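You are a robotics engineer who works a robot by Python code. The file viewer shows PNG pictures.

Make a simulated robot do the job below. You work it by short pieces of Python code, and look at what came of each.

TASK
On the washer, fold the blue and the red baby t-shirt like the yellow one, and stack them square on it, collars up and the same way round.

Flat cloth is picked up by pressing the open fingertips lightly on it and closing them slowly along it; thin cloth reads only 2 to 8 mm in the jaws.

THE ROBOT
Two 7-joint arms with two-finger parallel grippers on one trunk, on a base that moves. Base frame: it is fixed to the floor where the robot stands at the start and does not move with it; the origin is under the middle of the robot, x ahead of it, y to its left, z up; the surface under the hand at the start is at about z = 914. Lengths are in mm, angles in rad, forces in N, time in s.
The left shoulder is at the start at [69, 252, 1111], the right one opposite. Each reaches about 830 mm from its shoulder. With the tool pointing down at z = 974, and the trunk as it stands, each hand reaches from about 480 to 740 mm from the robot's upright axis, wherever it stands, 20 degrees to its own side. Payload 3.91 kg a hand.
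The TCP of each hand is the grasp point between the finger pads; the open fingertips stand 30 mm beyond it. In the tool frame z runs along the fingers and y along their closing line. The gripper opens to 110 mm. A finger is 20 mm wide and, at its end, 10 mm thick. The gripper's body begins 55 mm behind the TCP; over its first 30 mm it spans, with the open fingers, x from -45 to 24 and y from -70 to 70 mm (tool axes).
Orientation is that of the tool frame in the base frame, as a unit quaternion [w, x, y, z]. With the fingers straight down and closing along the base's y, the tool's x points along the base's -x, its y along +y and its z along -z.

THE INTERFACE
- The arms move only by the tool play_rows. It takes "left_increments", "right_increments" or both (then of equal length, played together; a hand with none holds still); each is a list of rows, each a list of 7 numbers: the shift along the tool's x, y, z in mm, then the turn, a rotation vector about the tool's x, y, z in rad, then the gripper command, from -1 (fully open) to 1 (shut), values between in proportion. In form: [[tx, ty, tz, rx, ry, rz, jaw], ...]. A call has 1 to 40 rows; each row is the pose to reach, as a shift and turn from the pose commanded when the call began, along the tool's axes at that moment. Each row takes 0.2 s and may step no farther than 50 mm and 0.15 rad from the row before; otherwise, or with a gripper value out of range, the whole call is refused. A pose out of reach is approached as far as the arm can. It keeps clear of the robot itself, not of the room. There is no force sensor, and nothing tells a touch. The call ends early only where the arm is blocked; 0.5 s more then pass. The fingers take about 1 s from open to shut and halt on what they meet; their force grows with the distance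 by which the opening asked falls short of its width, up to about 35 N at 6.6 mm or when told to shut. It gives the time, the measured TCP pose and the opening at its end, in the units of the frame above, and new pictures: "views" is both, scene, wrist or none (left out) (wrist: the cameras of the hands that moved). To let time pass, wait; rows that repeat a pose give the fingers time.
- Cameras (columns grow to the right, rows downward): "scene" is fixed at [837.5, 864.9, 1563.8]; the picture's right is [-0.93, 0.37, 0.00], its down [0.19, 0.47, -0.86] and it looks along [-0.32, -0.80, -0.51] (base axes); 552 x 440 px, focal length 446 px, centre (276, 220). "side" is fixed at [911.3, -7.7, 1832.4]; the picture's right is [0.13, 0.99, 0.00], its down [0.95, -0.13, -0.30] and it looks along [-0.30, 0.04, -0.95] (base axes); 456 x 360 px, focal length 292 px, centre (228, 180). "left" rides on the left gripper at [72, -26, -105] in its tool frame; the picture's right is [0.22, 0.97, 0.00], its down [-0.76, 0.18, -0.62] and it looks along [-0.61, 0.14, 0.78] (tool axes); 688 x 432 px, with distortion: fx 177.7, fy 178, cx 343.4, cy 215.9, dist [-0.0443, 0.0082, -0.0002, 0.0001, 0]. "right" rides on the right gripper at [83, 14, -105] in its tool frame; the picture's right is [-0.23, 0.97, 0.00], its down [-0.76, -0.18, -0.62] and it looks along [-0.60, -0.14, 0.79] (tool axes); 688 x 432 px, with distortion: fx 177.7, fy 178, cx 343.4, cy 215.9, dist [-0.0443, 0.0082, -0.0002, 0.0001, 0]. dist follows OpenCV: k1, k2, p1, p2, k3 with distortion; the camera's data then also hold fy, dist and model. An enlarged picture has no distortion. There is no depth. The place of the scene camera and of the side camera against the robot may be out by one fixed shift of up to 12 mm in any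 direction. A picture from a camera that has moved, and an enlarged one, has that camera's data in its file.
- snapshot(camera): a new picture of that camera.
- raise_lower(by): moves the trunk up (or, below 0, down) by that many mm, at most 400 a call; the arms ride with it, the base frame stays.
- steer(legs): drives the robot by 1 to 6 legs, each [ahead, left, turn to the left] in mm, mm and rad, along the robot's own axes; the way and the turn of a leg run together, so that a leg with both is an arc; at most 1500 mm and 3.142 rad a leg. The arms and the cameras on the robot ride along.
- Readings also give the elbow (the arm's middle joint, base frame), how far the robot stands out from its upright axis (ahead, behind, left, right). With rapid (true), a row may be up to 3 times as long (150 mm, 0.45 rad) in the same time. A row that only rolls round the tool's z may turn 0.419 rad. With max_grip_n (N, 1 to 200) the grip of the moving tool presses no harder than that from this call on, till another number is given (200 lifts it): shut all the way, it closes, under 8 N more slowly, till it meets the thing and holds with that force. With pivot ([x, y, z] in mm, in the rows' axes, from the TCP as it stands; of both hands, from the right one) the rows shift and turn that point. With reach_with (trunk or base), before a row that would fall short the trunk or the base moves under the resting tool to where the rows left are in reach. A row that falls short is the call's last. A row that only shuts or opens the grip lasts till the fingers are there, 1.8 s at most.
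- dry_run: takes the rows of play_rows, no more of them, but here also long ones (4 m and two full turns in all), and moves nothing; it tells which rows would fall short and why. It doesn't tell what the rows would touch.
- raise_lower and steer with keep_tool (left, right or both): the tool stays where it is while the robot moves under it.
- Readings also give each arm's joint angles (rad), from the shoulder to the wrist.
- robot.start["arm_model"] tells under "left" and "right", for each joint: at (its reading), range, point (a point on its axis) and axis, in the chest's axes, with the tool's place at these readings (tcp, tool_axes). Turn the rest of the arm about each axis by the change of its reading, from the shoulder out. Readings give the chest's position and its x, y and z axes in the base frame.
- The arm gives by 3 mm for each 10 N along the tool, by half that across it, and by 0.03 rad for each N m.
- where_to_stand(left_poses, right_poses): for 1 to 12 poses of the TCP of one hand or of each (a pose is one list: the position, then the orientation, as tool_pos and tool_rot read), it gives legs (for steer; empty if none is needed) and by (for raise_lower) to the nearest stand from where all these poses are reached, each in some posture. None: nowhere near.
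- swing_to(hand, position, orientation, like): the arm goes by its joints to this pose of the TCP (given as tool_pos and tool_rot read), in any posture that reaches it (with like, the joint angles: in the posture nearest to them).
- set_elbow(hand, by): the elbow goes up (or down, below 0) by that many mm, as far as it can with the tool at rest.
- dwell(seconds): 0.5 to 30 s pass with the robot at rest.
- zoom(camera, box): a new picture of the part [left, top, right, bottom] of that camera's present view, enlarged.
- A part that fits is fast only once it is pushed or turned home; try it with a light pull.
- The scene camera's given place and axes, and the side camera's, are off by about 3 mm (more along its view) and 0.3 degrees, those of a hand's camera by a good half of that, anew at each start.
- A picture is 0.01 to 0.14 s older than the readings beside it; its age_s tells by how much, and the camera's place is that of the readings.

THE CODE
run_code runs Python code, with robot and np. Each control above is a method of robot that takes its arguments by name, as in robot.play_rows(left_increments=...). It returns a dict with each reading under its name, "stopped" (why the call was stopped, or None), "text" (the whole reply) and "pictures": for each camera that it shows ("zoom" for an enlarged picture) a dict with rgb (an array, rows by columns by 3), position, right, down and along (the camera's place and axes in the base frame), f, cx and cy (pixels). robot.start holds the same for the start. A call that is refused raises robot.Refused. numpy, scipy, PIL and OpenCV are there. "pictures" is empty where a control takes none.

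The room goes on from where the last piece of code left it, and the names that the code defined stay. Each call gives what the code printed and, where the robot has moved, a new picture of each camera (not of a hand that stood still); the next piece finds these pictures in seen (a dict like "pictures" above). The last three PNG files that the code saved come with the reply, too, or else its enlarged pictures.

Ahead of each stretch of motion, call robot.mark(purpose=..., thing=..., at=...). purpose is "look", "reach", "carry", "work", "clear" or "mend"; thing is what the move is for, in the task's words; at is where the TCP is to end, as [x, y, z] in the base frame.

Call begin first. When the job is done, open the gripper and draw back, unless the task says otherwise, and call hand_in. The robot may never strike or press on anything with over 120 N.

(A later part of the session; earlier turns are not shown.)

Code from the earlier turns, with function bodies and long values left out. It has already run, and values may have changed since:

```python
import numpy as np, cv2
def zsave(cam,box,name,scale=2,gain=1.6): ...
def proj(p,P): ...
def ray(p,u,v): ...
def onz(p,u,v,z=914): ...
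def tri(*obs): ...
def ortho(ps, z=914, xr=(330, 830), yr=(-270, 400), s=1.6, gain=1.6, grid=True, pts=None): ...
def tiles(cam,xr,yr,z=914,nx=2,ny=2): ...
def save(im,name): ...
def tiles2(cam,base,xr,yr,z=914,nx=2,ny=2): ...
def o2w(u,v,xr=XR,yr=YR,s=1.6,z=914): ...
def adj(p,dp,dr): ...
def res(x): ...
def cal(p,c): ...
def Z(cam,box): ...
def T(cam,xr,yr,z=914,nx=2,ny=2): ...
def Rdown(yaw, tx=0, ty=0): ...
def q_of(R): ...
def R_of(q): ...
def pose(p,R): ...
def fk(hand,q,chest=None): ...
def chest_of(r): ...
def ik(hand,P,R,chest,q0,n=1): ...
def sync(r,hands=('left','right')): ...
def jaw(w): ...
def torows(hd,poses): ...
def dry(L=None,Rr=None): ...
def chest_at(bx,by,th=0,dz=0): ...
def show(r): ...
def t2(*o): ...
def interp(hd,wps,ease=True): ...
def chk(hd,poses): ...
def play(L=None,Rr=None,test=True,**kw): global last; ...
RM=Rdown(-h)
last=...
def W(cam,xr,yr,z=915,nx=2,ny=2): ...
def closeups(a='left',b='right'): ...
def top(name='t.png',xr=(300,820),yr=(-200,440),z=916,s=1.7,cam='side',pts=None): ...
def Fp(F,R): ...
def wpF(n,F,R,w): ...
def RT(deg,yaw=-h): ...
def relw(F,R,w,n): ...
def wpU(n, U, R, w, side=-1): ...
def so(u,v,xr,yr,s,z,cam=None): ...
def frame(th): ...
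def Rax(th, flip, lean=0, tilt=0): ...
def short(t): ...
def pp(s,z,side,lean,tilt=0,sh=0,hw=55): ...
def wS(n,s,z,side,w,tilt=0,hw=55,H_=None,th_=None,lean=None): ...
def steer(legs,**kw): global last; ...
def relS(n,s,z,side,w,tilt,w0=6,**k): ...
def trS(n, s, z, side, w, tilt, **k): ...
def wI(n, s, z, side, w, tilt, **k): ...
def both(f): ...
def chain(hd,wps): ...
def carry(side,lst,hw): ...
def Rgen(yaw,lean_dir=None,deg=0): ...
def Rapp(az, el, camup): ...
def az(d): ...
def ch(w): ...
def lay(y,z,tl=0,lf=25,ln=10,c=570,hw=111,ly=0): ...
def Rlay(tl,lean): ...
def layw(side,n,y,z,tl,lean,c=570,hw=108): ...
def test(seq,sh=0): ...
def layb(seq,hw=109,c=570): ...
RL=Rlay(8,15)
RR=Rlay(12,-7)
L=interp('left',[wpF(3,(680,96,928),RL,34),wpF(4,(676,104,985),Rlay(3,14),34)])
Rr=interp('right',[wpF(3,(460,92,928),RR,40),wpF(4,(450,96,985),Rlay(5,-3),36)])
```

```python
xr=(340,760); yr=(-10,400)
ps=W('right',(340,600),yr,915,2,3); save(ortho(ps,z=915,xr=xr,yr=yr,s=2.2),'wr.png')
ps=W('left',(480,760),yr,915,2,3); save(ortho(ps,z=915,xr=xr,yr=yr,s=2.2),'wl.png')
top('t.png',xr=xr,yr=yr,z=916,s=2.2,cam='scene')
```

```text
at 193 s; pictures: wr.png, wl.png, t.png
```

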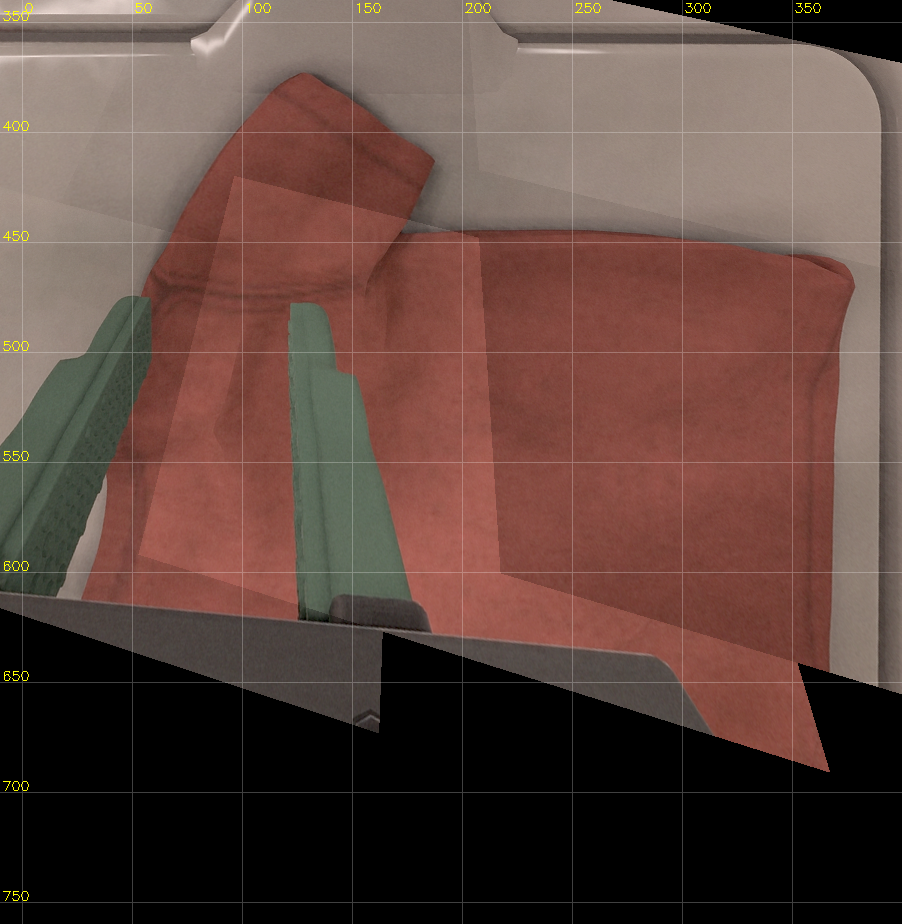

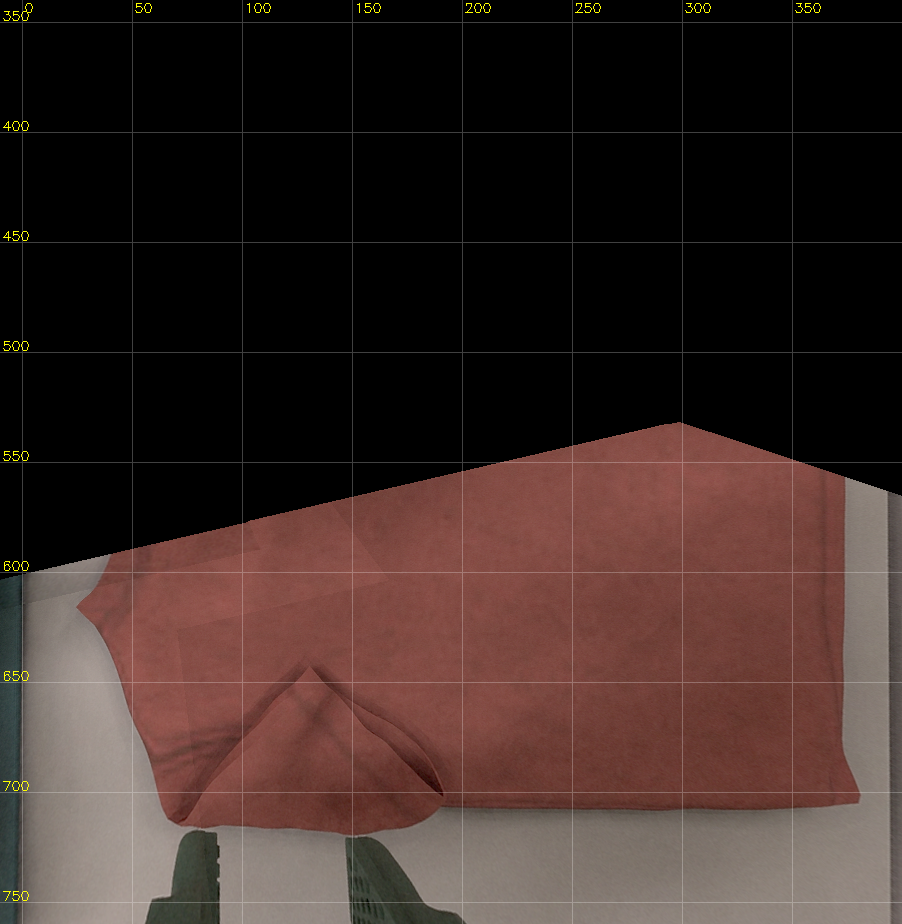

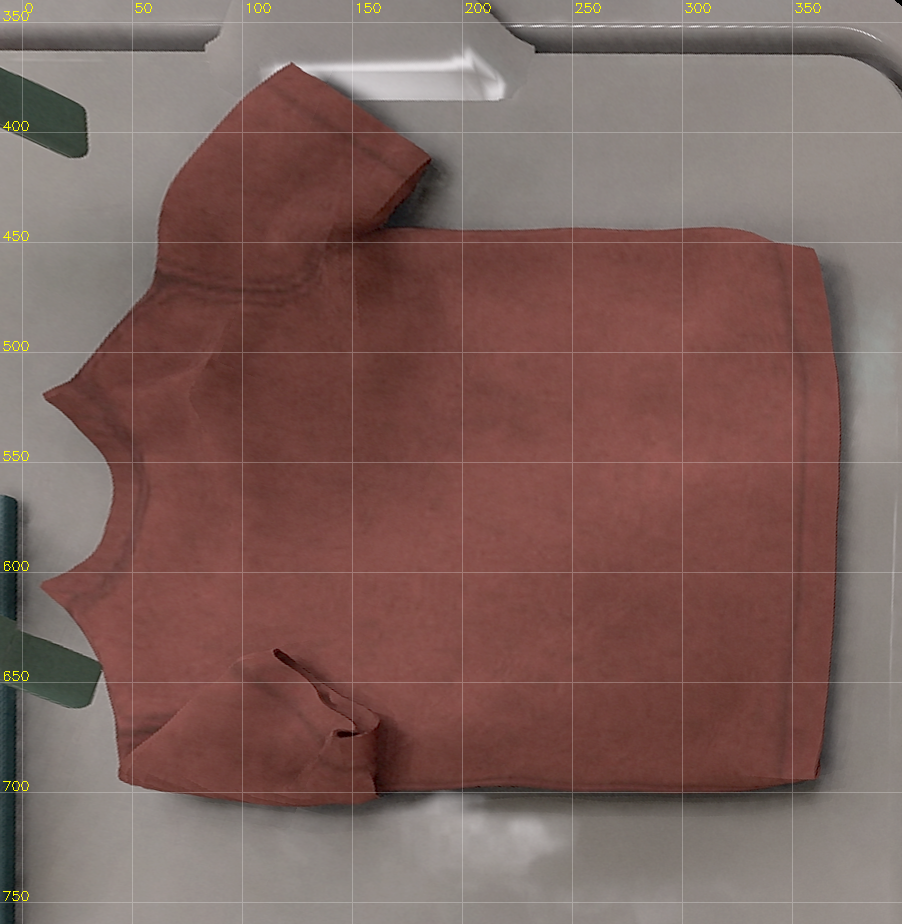

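```python
pl=zsave('left',[290,80,440,200],'a.png')
ps_=zsave('scene',[195,265,255,325],'b.png')
pr=zsave('right',[320,70,440,180],'c.png')
print(pl['position'],pr['position'])
```

```text
[ 577.4   80.3 1095.1] [ 372.6   98.4 1123.8]
at 193 s; pictures: a.png, b.png, c.png
```

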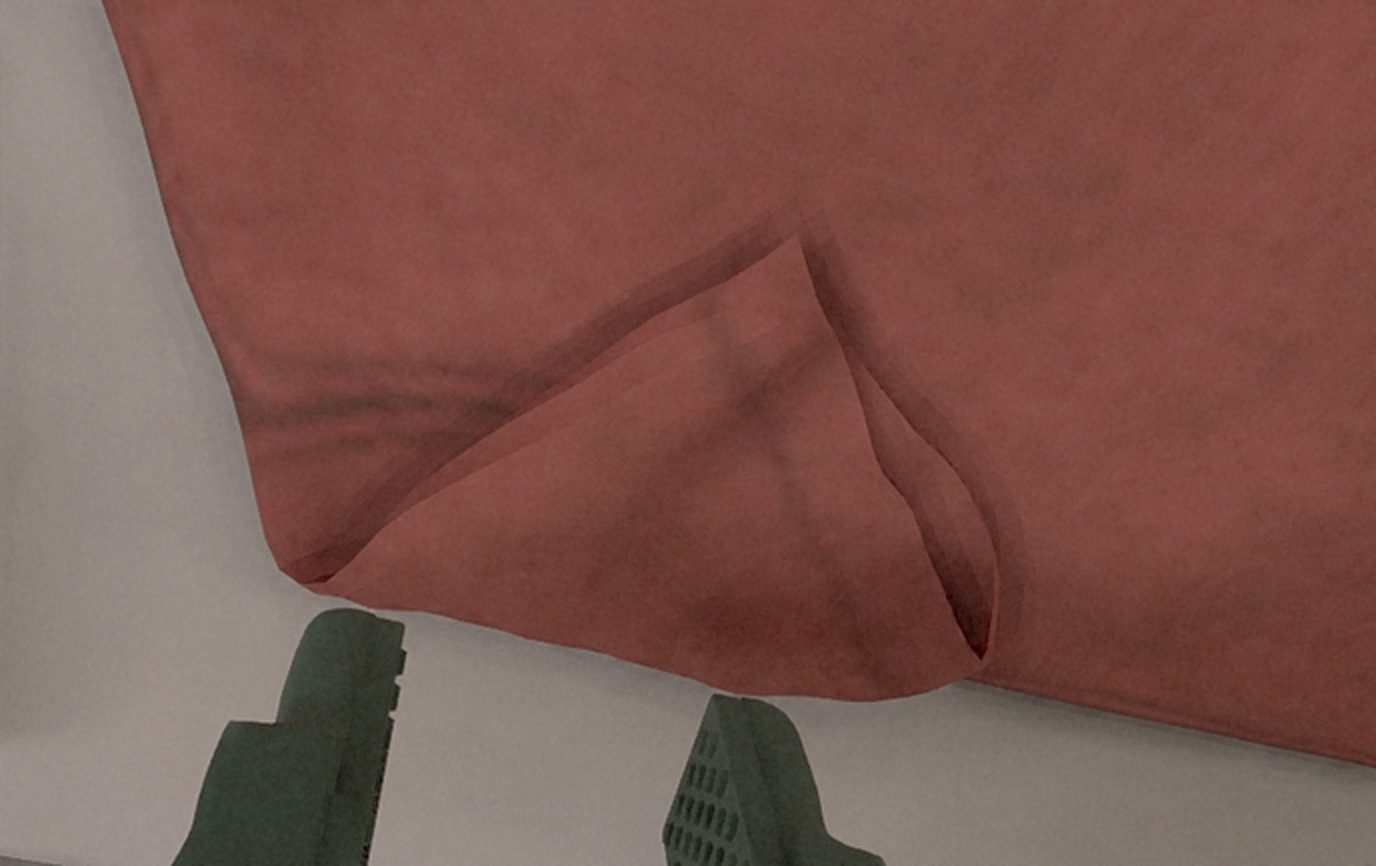

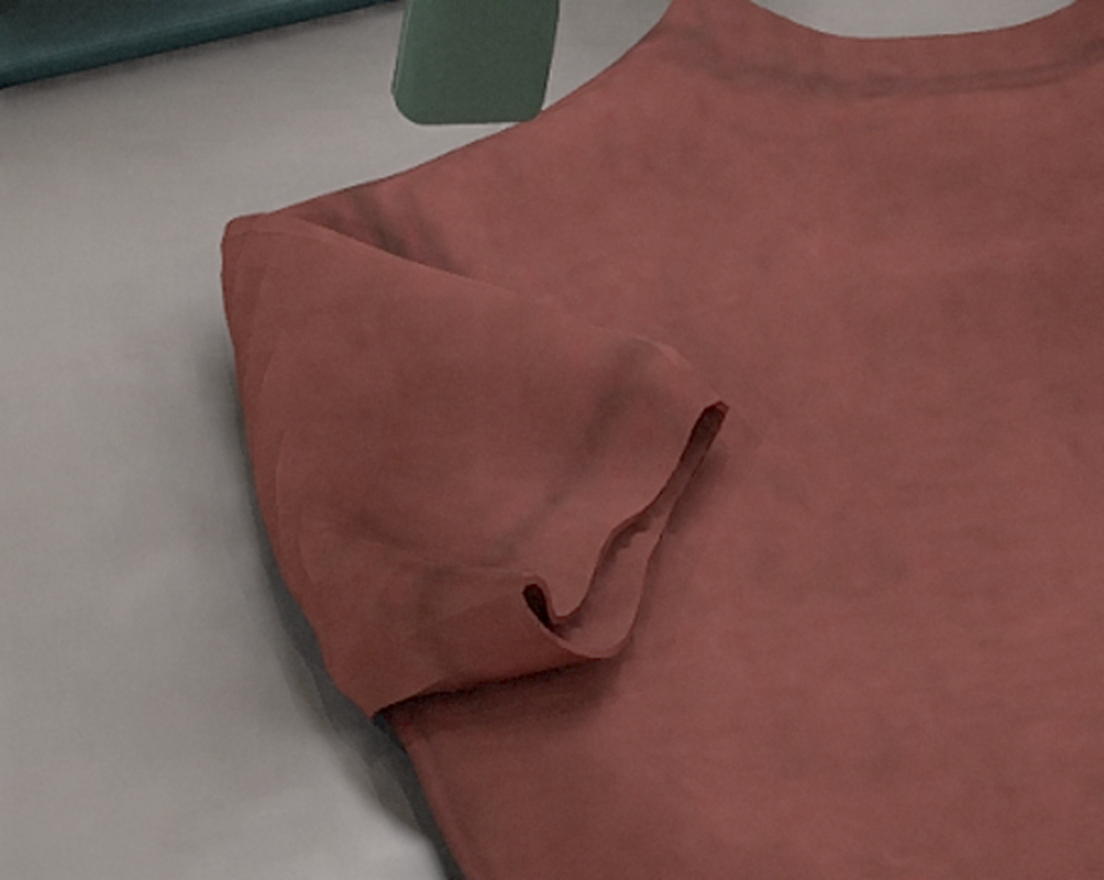

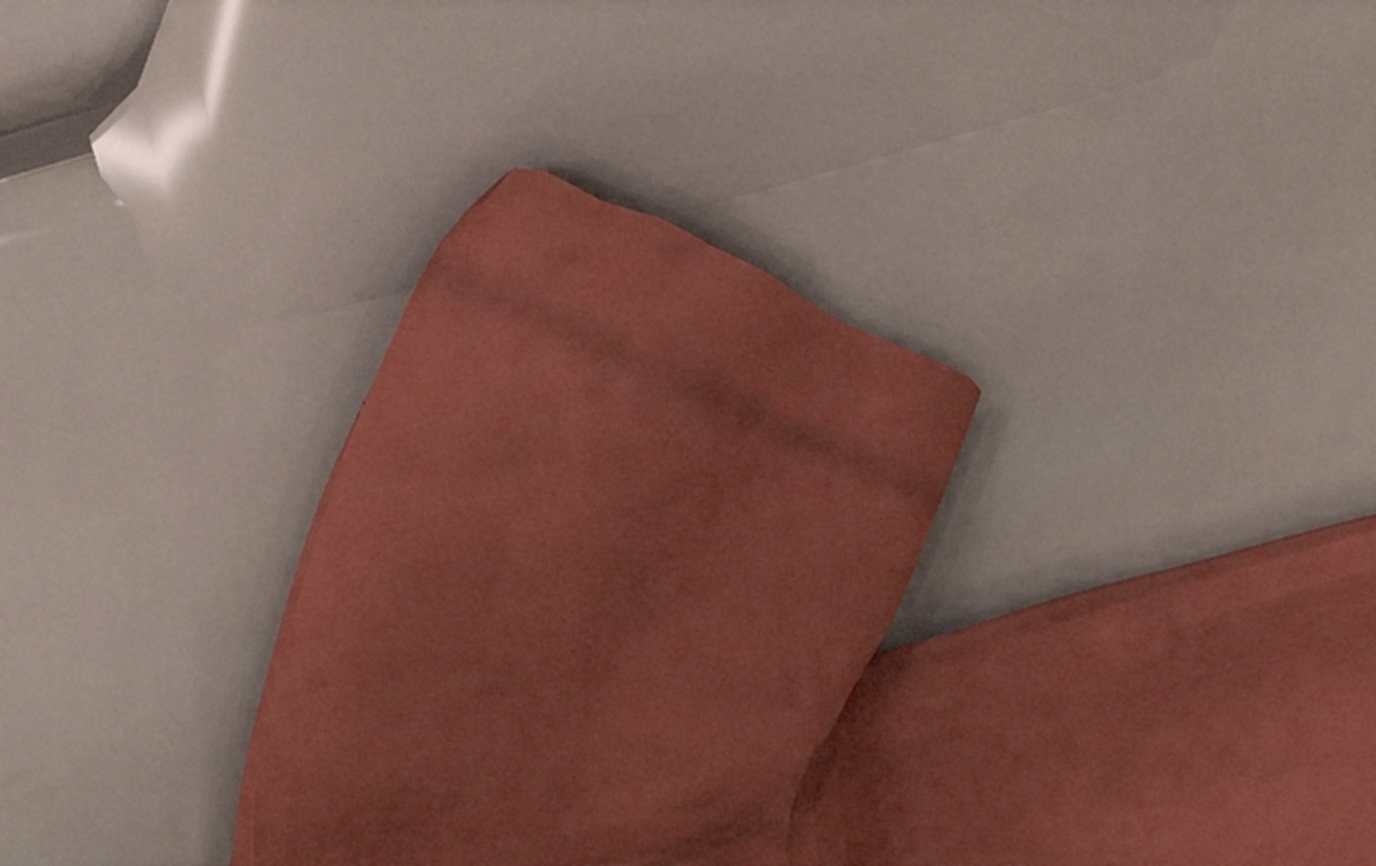

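```python
pc=cal(ps_,'scene')
print('far cuff top corner',t2((pl,798,236),(pc,724,404)))
print('far cuff low corner',t2((pl,983,660),(pc,530,578)))
print('far shoulder fold',t2((pl,300,580),(pc,228,222)))
pn=cal(zsave('scene',[310,245,380,305],'b.png'),'scene')
pr2=zsave('right',[500,100,600,200],'c.png')
ph=cal(zsave('scene',[325,315,385,375],'a.png'),'scene')
```

```text
far cuff top corner (array([638.4, 127.4, 927. ]), [0.1, 0.1])
far cuff low corner (array([680.8, 173.3, 944.7]), [0.4, 0.4])
far shoulder fold (array([698.3,  70.3, 936.1]), [0.8, 0.8])
at 193 s; pictures: b.png, c.png, a.png
```

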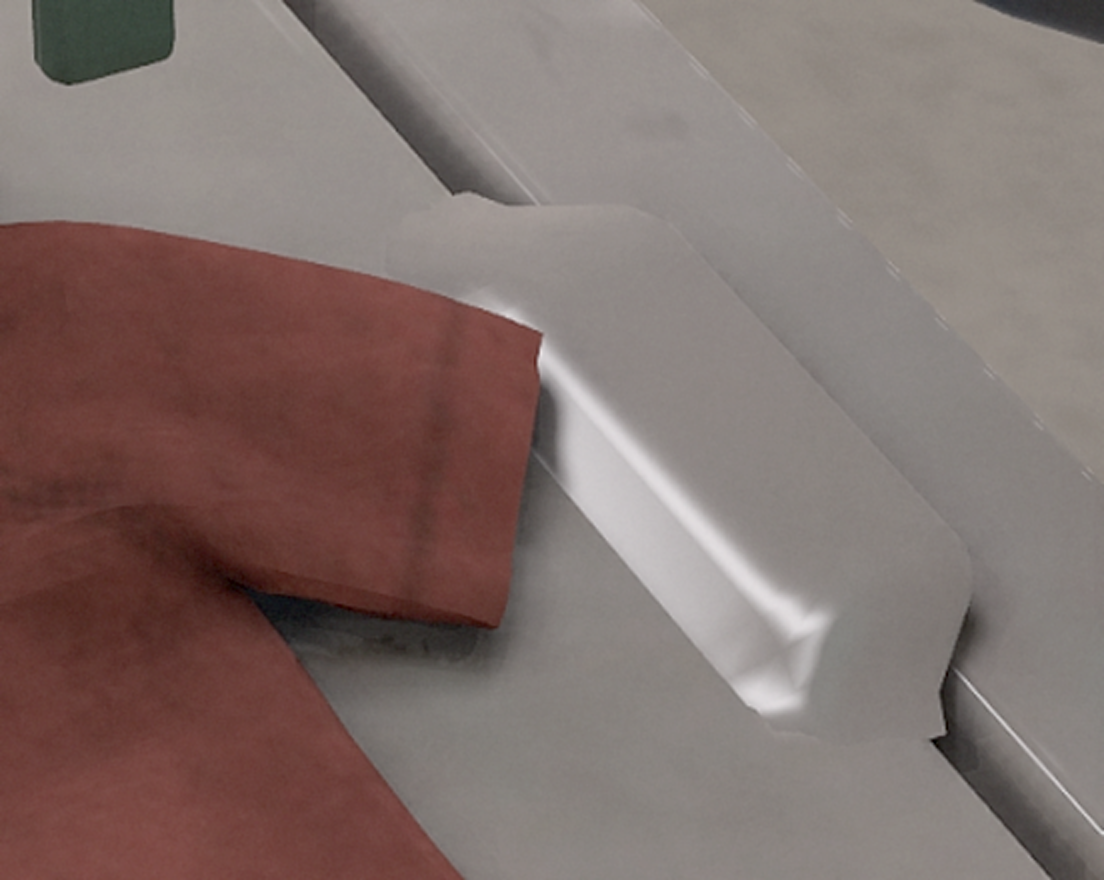

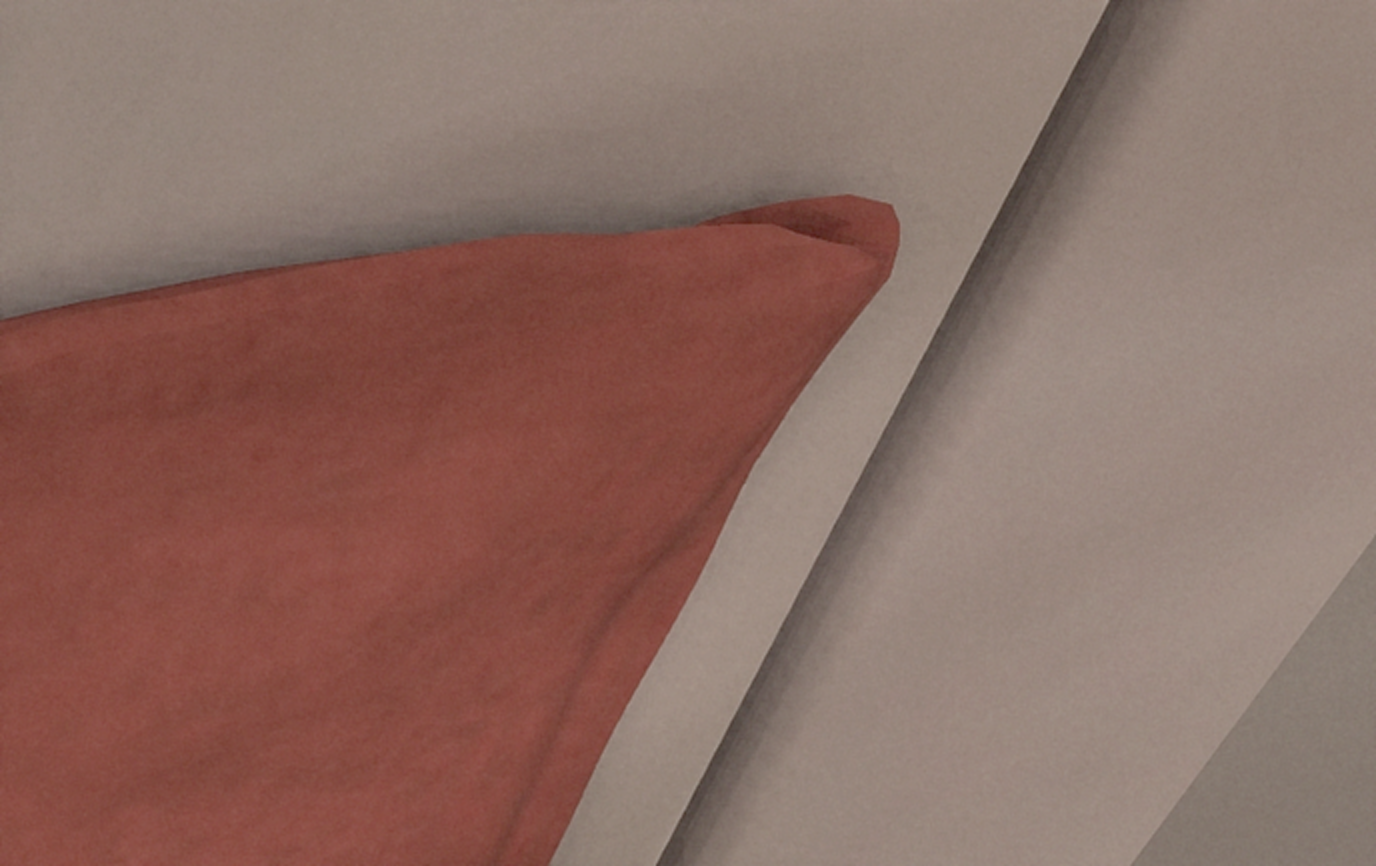

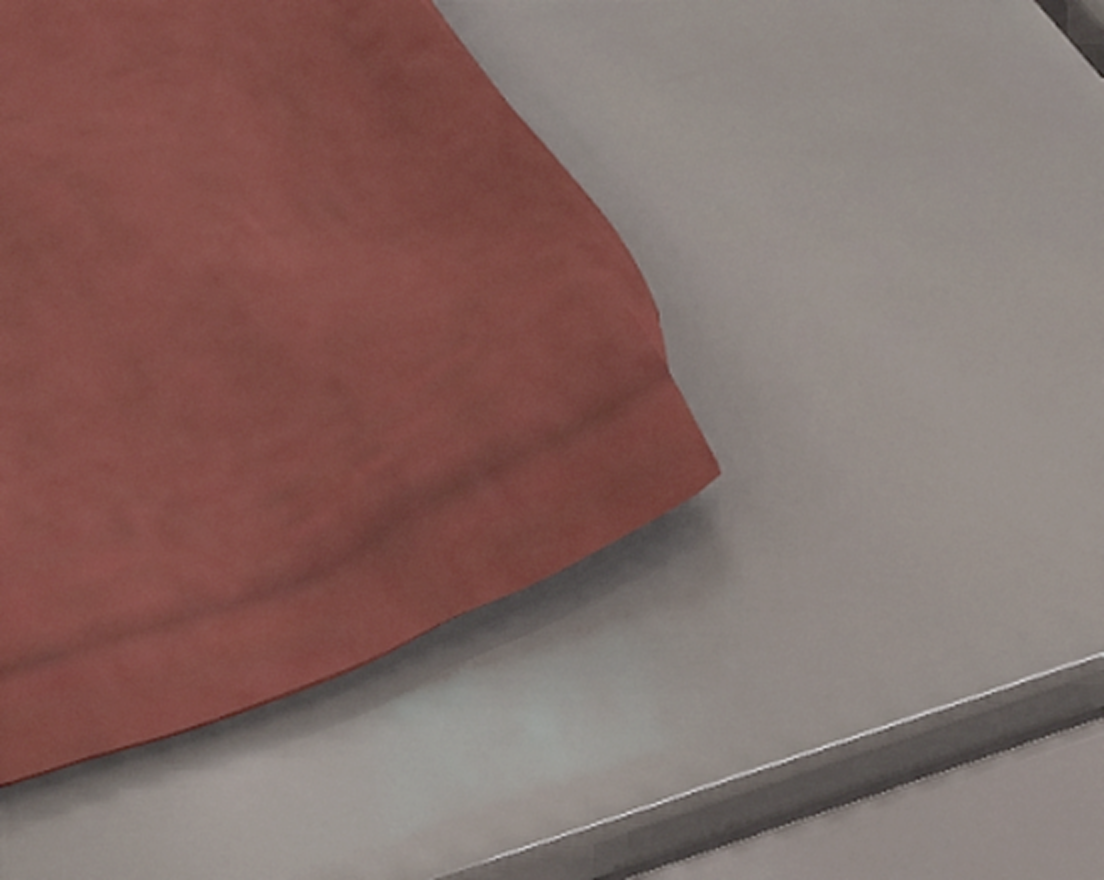

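```python
print('near cuff top',t2((pr,525,168),(pn,542,334)),'low',t2((pr,980,390),(pn,498,627)))
print('hem corner',t2((pr2,893,206),(ph,720,472)))
for base_dy in (0,):
    Lp=[(np.array(P,float),R,0.) for P,R in [((560,220,1020),Rgen(-45)),((455,345,975),RM),((455,345,942),RM),((390,345,960),RM),((430,345,1010),RT(15)),((470,345,955),RT(35))]]
    Rp=[(np.array(P,float),R,0.) for P,R in [((430,120,1010),Rgen(-45)),((404,160,975),RM),((404,160,942),RM),((340,160,965),RM),((420,160,1050),RT(15)),((520,160,955),RT(35))]]
    print(dry(Lp,Rp)['text'])
print(last['robot x, y, heading'])
```

```text
near cuff top (array([372.6, 128.3, 921.3]), [0.4, 0.4]) low (array([412.2, 186.6, 917. ]), [0.2, 0.2])
hem corner (array([456.9, 364.3, 922.2]), [0.1, 0.1])
every row is in reach
[11.1, 131.5, -0.015]
at 193 s; pictures: scene, side
```

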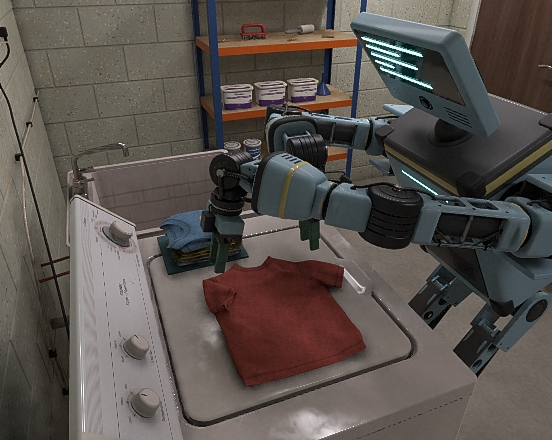

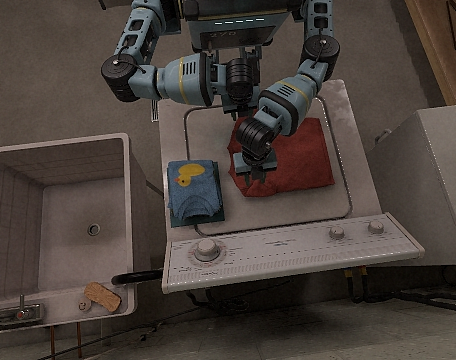

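```python
robot.mark(purpose="reach",thing="red baby t-shirt, near sleeve and hem corner",at=[404,160,972])
steer([[0,100,0.015]])
L=interp('left',[(6,(560,300,1015),Rgen(-45,(-1,0),6),30),(6,(456,345,972),RM,30)])
Rr=interp('right',[(6,(428,172,1005),Rgen(-45),34),(6,(404,160,972),RM,34)])
print(chk('left',L),chk('right',Rr))
play(L,Rr)
closeups()
top('t.png',xr=(340,760),yr=(-10,420),z=916,s=2.2)
```

```text
steer None [9.2, 233.3, -0.003] [62.5, 233.2, 1121.3] [670.0, 211.9, 1014.0] [453.6, 199.9, 1014.8] 34.0 36.0
(np.float64(31.1), 0.134) (np.float64(9.5), 0.134)
left cmd [456. 345. 972.] meas [455.8, 346.5, 971.7] rot err [-0.001, 0.004, -0.0] w 30.4 q [ 2.16  0.58 -1.53  1.97  1.68 -1.62 -0.18]
right cmd [404. 160. 972.] meas [403.9, 160.9, 971.9] rot err [-0.001, -0.001, -0.001] w 33.7 q [ 2.3   0.48 -1.65  2.09 -1.39  1.5   0.02]
t 197.7 chest [62.0, 234.7, 1123.0]
at 198 s; pictures: scene, right, left, side, w.png, t.png
```

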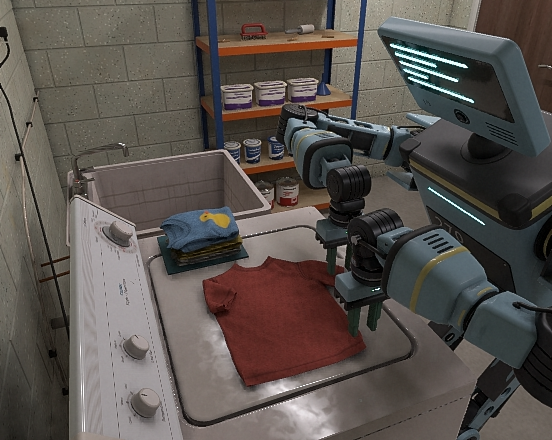

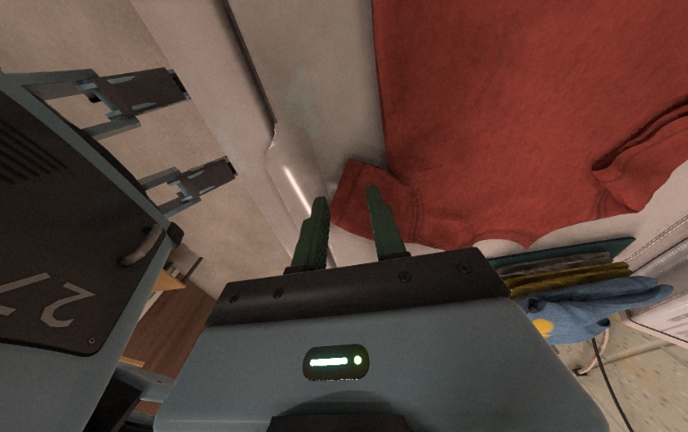

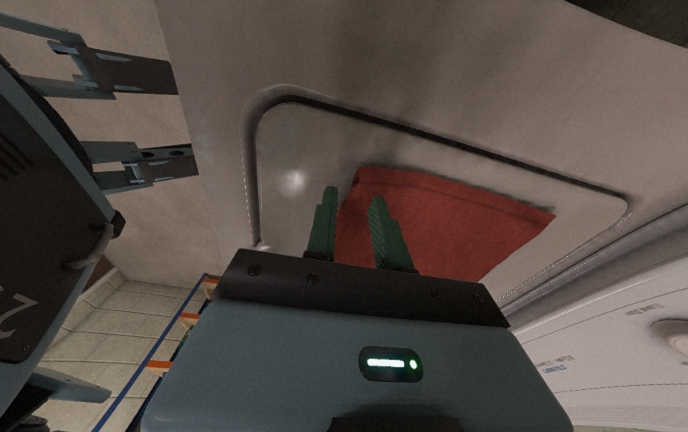

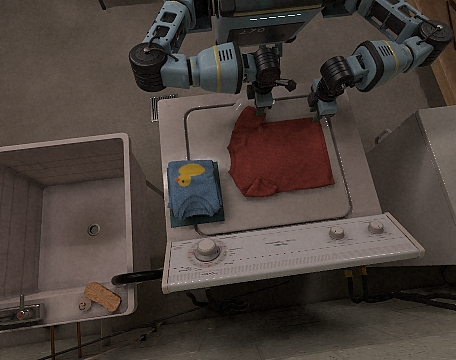

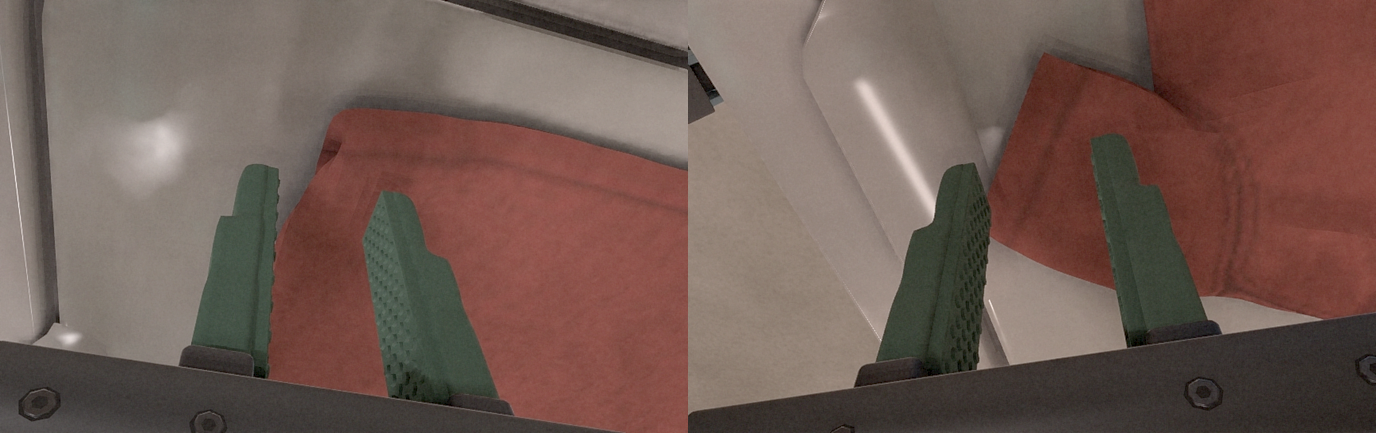

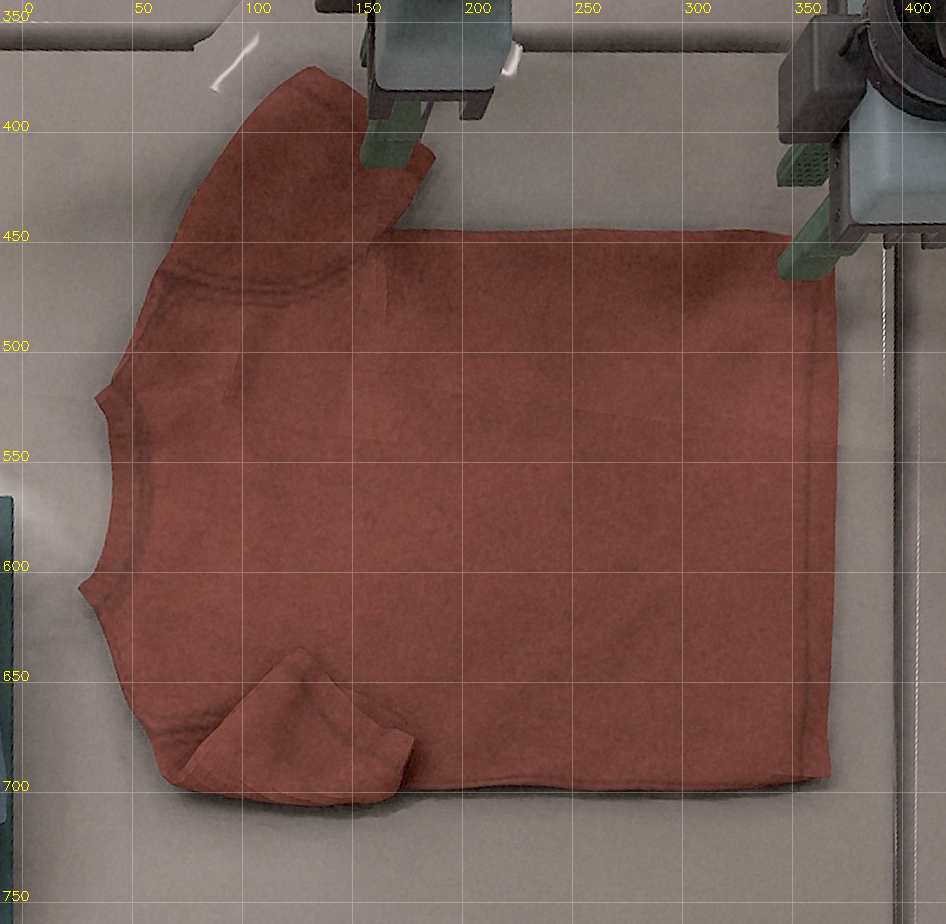

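```python
a=ortho(W('right',(350,500),(80,230),917,1,1),z=917,xr=(350,500),yr=(80,230),s=4,pts=[(387,150),(387,170),(421,150),(421,170)])
b=ortho(W('left',(400,550),(270,420),919,1,1),z=919,xr=(400,550),yr=(270,420),s=4,pts=[(441,335),(441,355),(471,335),(471,355)])
save(np.hstack([a,b]),'w.png')
```

```text
at 198 s; pictures: w.png
```

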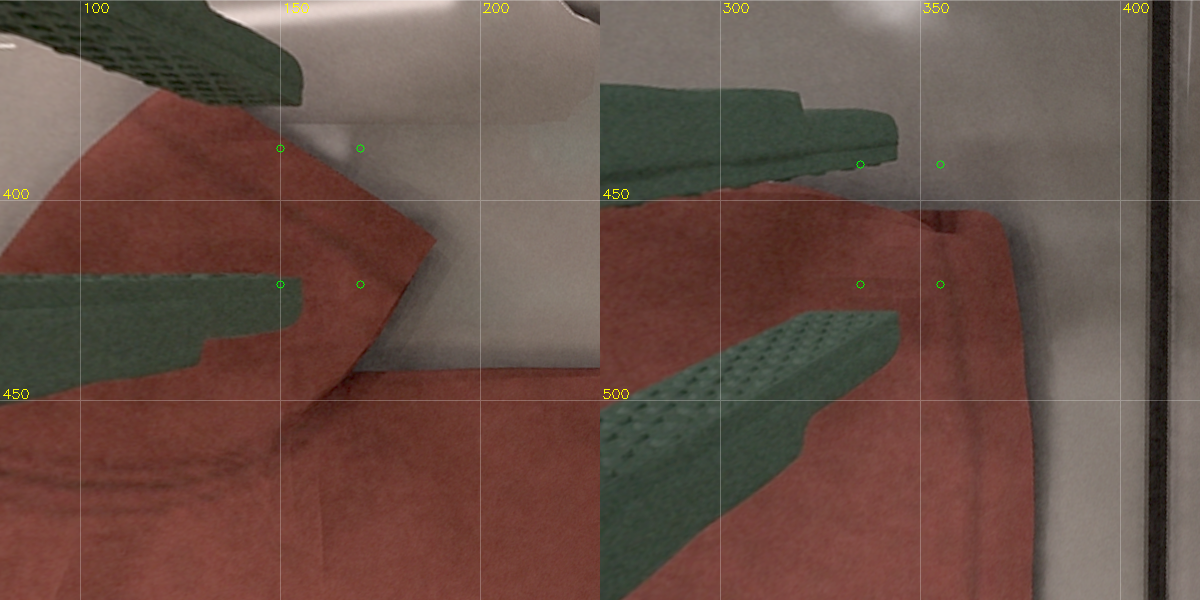

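```python
robot.mark(purpose="reach",thing="red baby t-shirt, near sleeve and hem corner",at=[414,159,942])
RA=RT(3)
print(RA[:,2],RA[:,1])
L=interp('left',[(4,Fp((455,348,912.5),RA),RA,30),(7,Fp((468.5,348,911.5),RA),RA,0),(1,None,None,0)])
Rr=interp('right',[(4,Fp((400,159,913.5),RM),RM,32),(7,Fp((414.5,159,911.5),RM),RM,0),(1,None,None,0)])
```

```text
[-0.05  0.   -1.  ] [ 1.    0.   -0.05]
at 198 s; pictures: none, as the robot has not moved
```

```python
RA=RT(-3)
L=interp('left',[(4,Fp((455,348,912.5),RA),RA,30),(7,Fp((468.5,348,911.5),RA),RA,0),(1,None,None,0)])
Rr=interp('right',[(4,Fp((400,159,913.5),RM),RM,32),(7,Fp((414.5,159,911.5),RM),RM,0),(1,None,None,0)])
play(L,Rr)
closeups()
top('t.png',xr=(340,760),yr=(-10,420),z=916,s=2.2)
```

```text
left cmd [466.9 348.  941.5] meas [466.1, 349.2, 943.1] rot err [-0.003, -0.001, -0.003] w 3.0 q [ 2.12  0.59 -1.56  1.99  1.56 -1.57 -0.18]
right cmd [414.5 159.  941.5] meas [413.4, 160.3, 944.1] rot err [0.0, -0.003, -0.0] w 2.3 q [ 2.24  0.48 -1.69  2.07 -1.46  1.47  0.  ]
t 200.5 chest [61.5, 234.6, 1123.0]
at 201 s; pictures: scene, right, left, side, w.png, t.png
```

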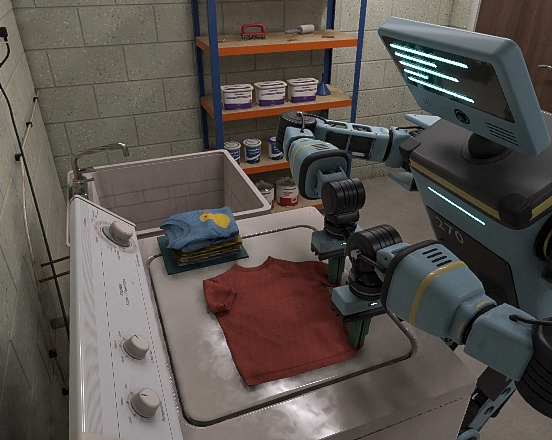

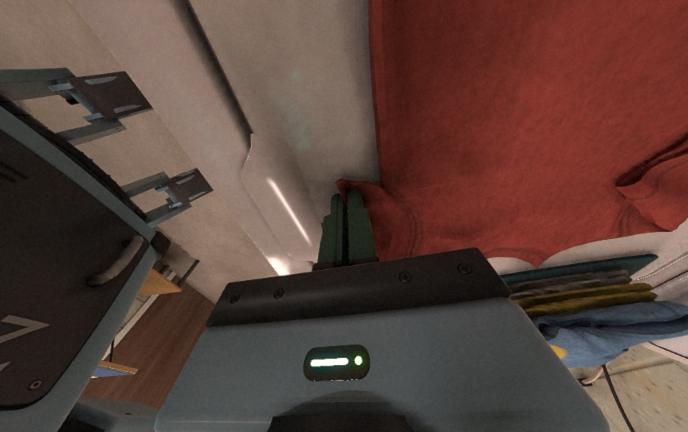

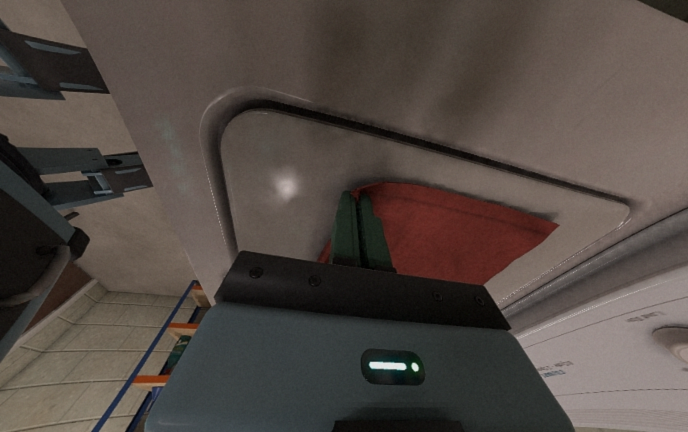

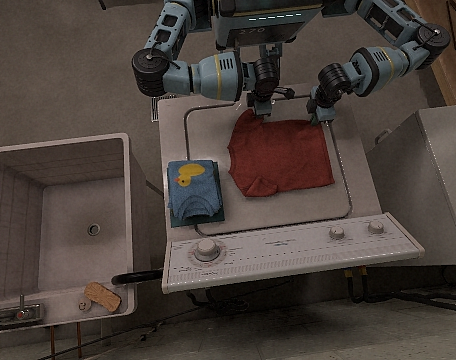

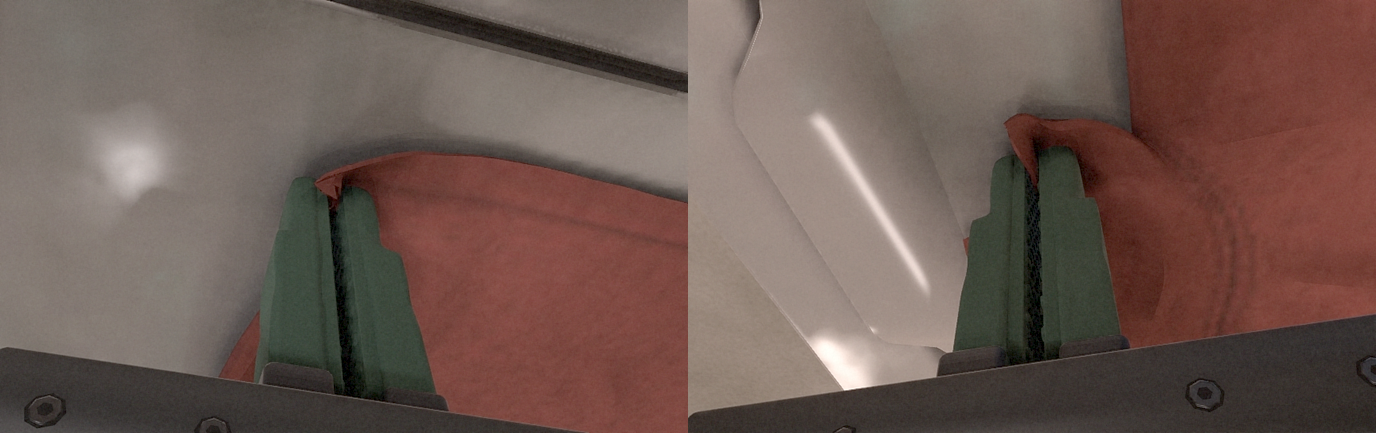

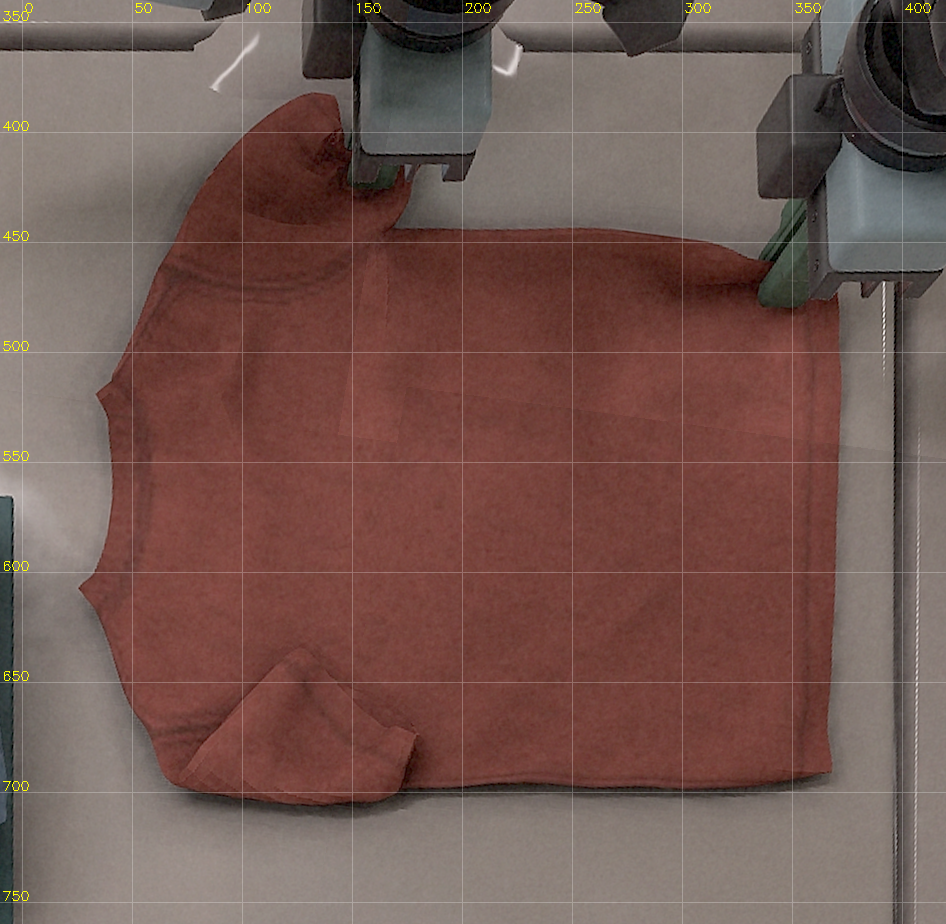

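```python
robot.mark(purpose="work",thing="red baby t-shirt, near side fold",at=[493,159,955])
L=interp('left',[wpF(2,(460,348,926),RT(-3),0),wpF(4,(396,348,930),RT(-3),0),wpF(2,(401,348,944),RT(5),0),wpF(3,(420,348,954),RT(15),0)])
Rr=interp('right',[wpF(2,(406,159,929),RT(0),0),wpF(4,(341,159,938),RT(0),0),wpF(2,(362,159,970),RT(6),0),wpF(3,(415,159,992),RT(15),0)])
print(chk('left',L),chk('right',Rr))
play(L,Rr)
closeups()
top('t.png',xr=(300,720),yr=(-10,420),z=916,s=2.2)
p=zsave('scene',[190,200,430,392],'s.png')
```

```text
(np.float64(21.6), 0.07) (np.float64(25.8), 0.052)
left cmd [427.8 348.  983. ] meas [427.8, 349.5, 983.5] rot err [-0.001, -0.002, 0.0] w 3.0 q [ 2.14  0.57 -1.49  1.9   1.92 -1.72 -0.2 ]
right cmd [ 422.8  159.  1021. ] meas [422.2, 159.3, 1021.2] rot err [0.002, -0.002, 0.003] w 2.3 q [ 2.29  0.45 -1.55  1.82 -1.09  1.68 -0.17]
t 203.2 chest [62.8, 234.5, 1121.2]
at 203 s; pictures: scene, right, left, side, w.png, t.png, s.png
```

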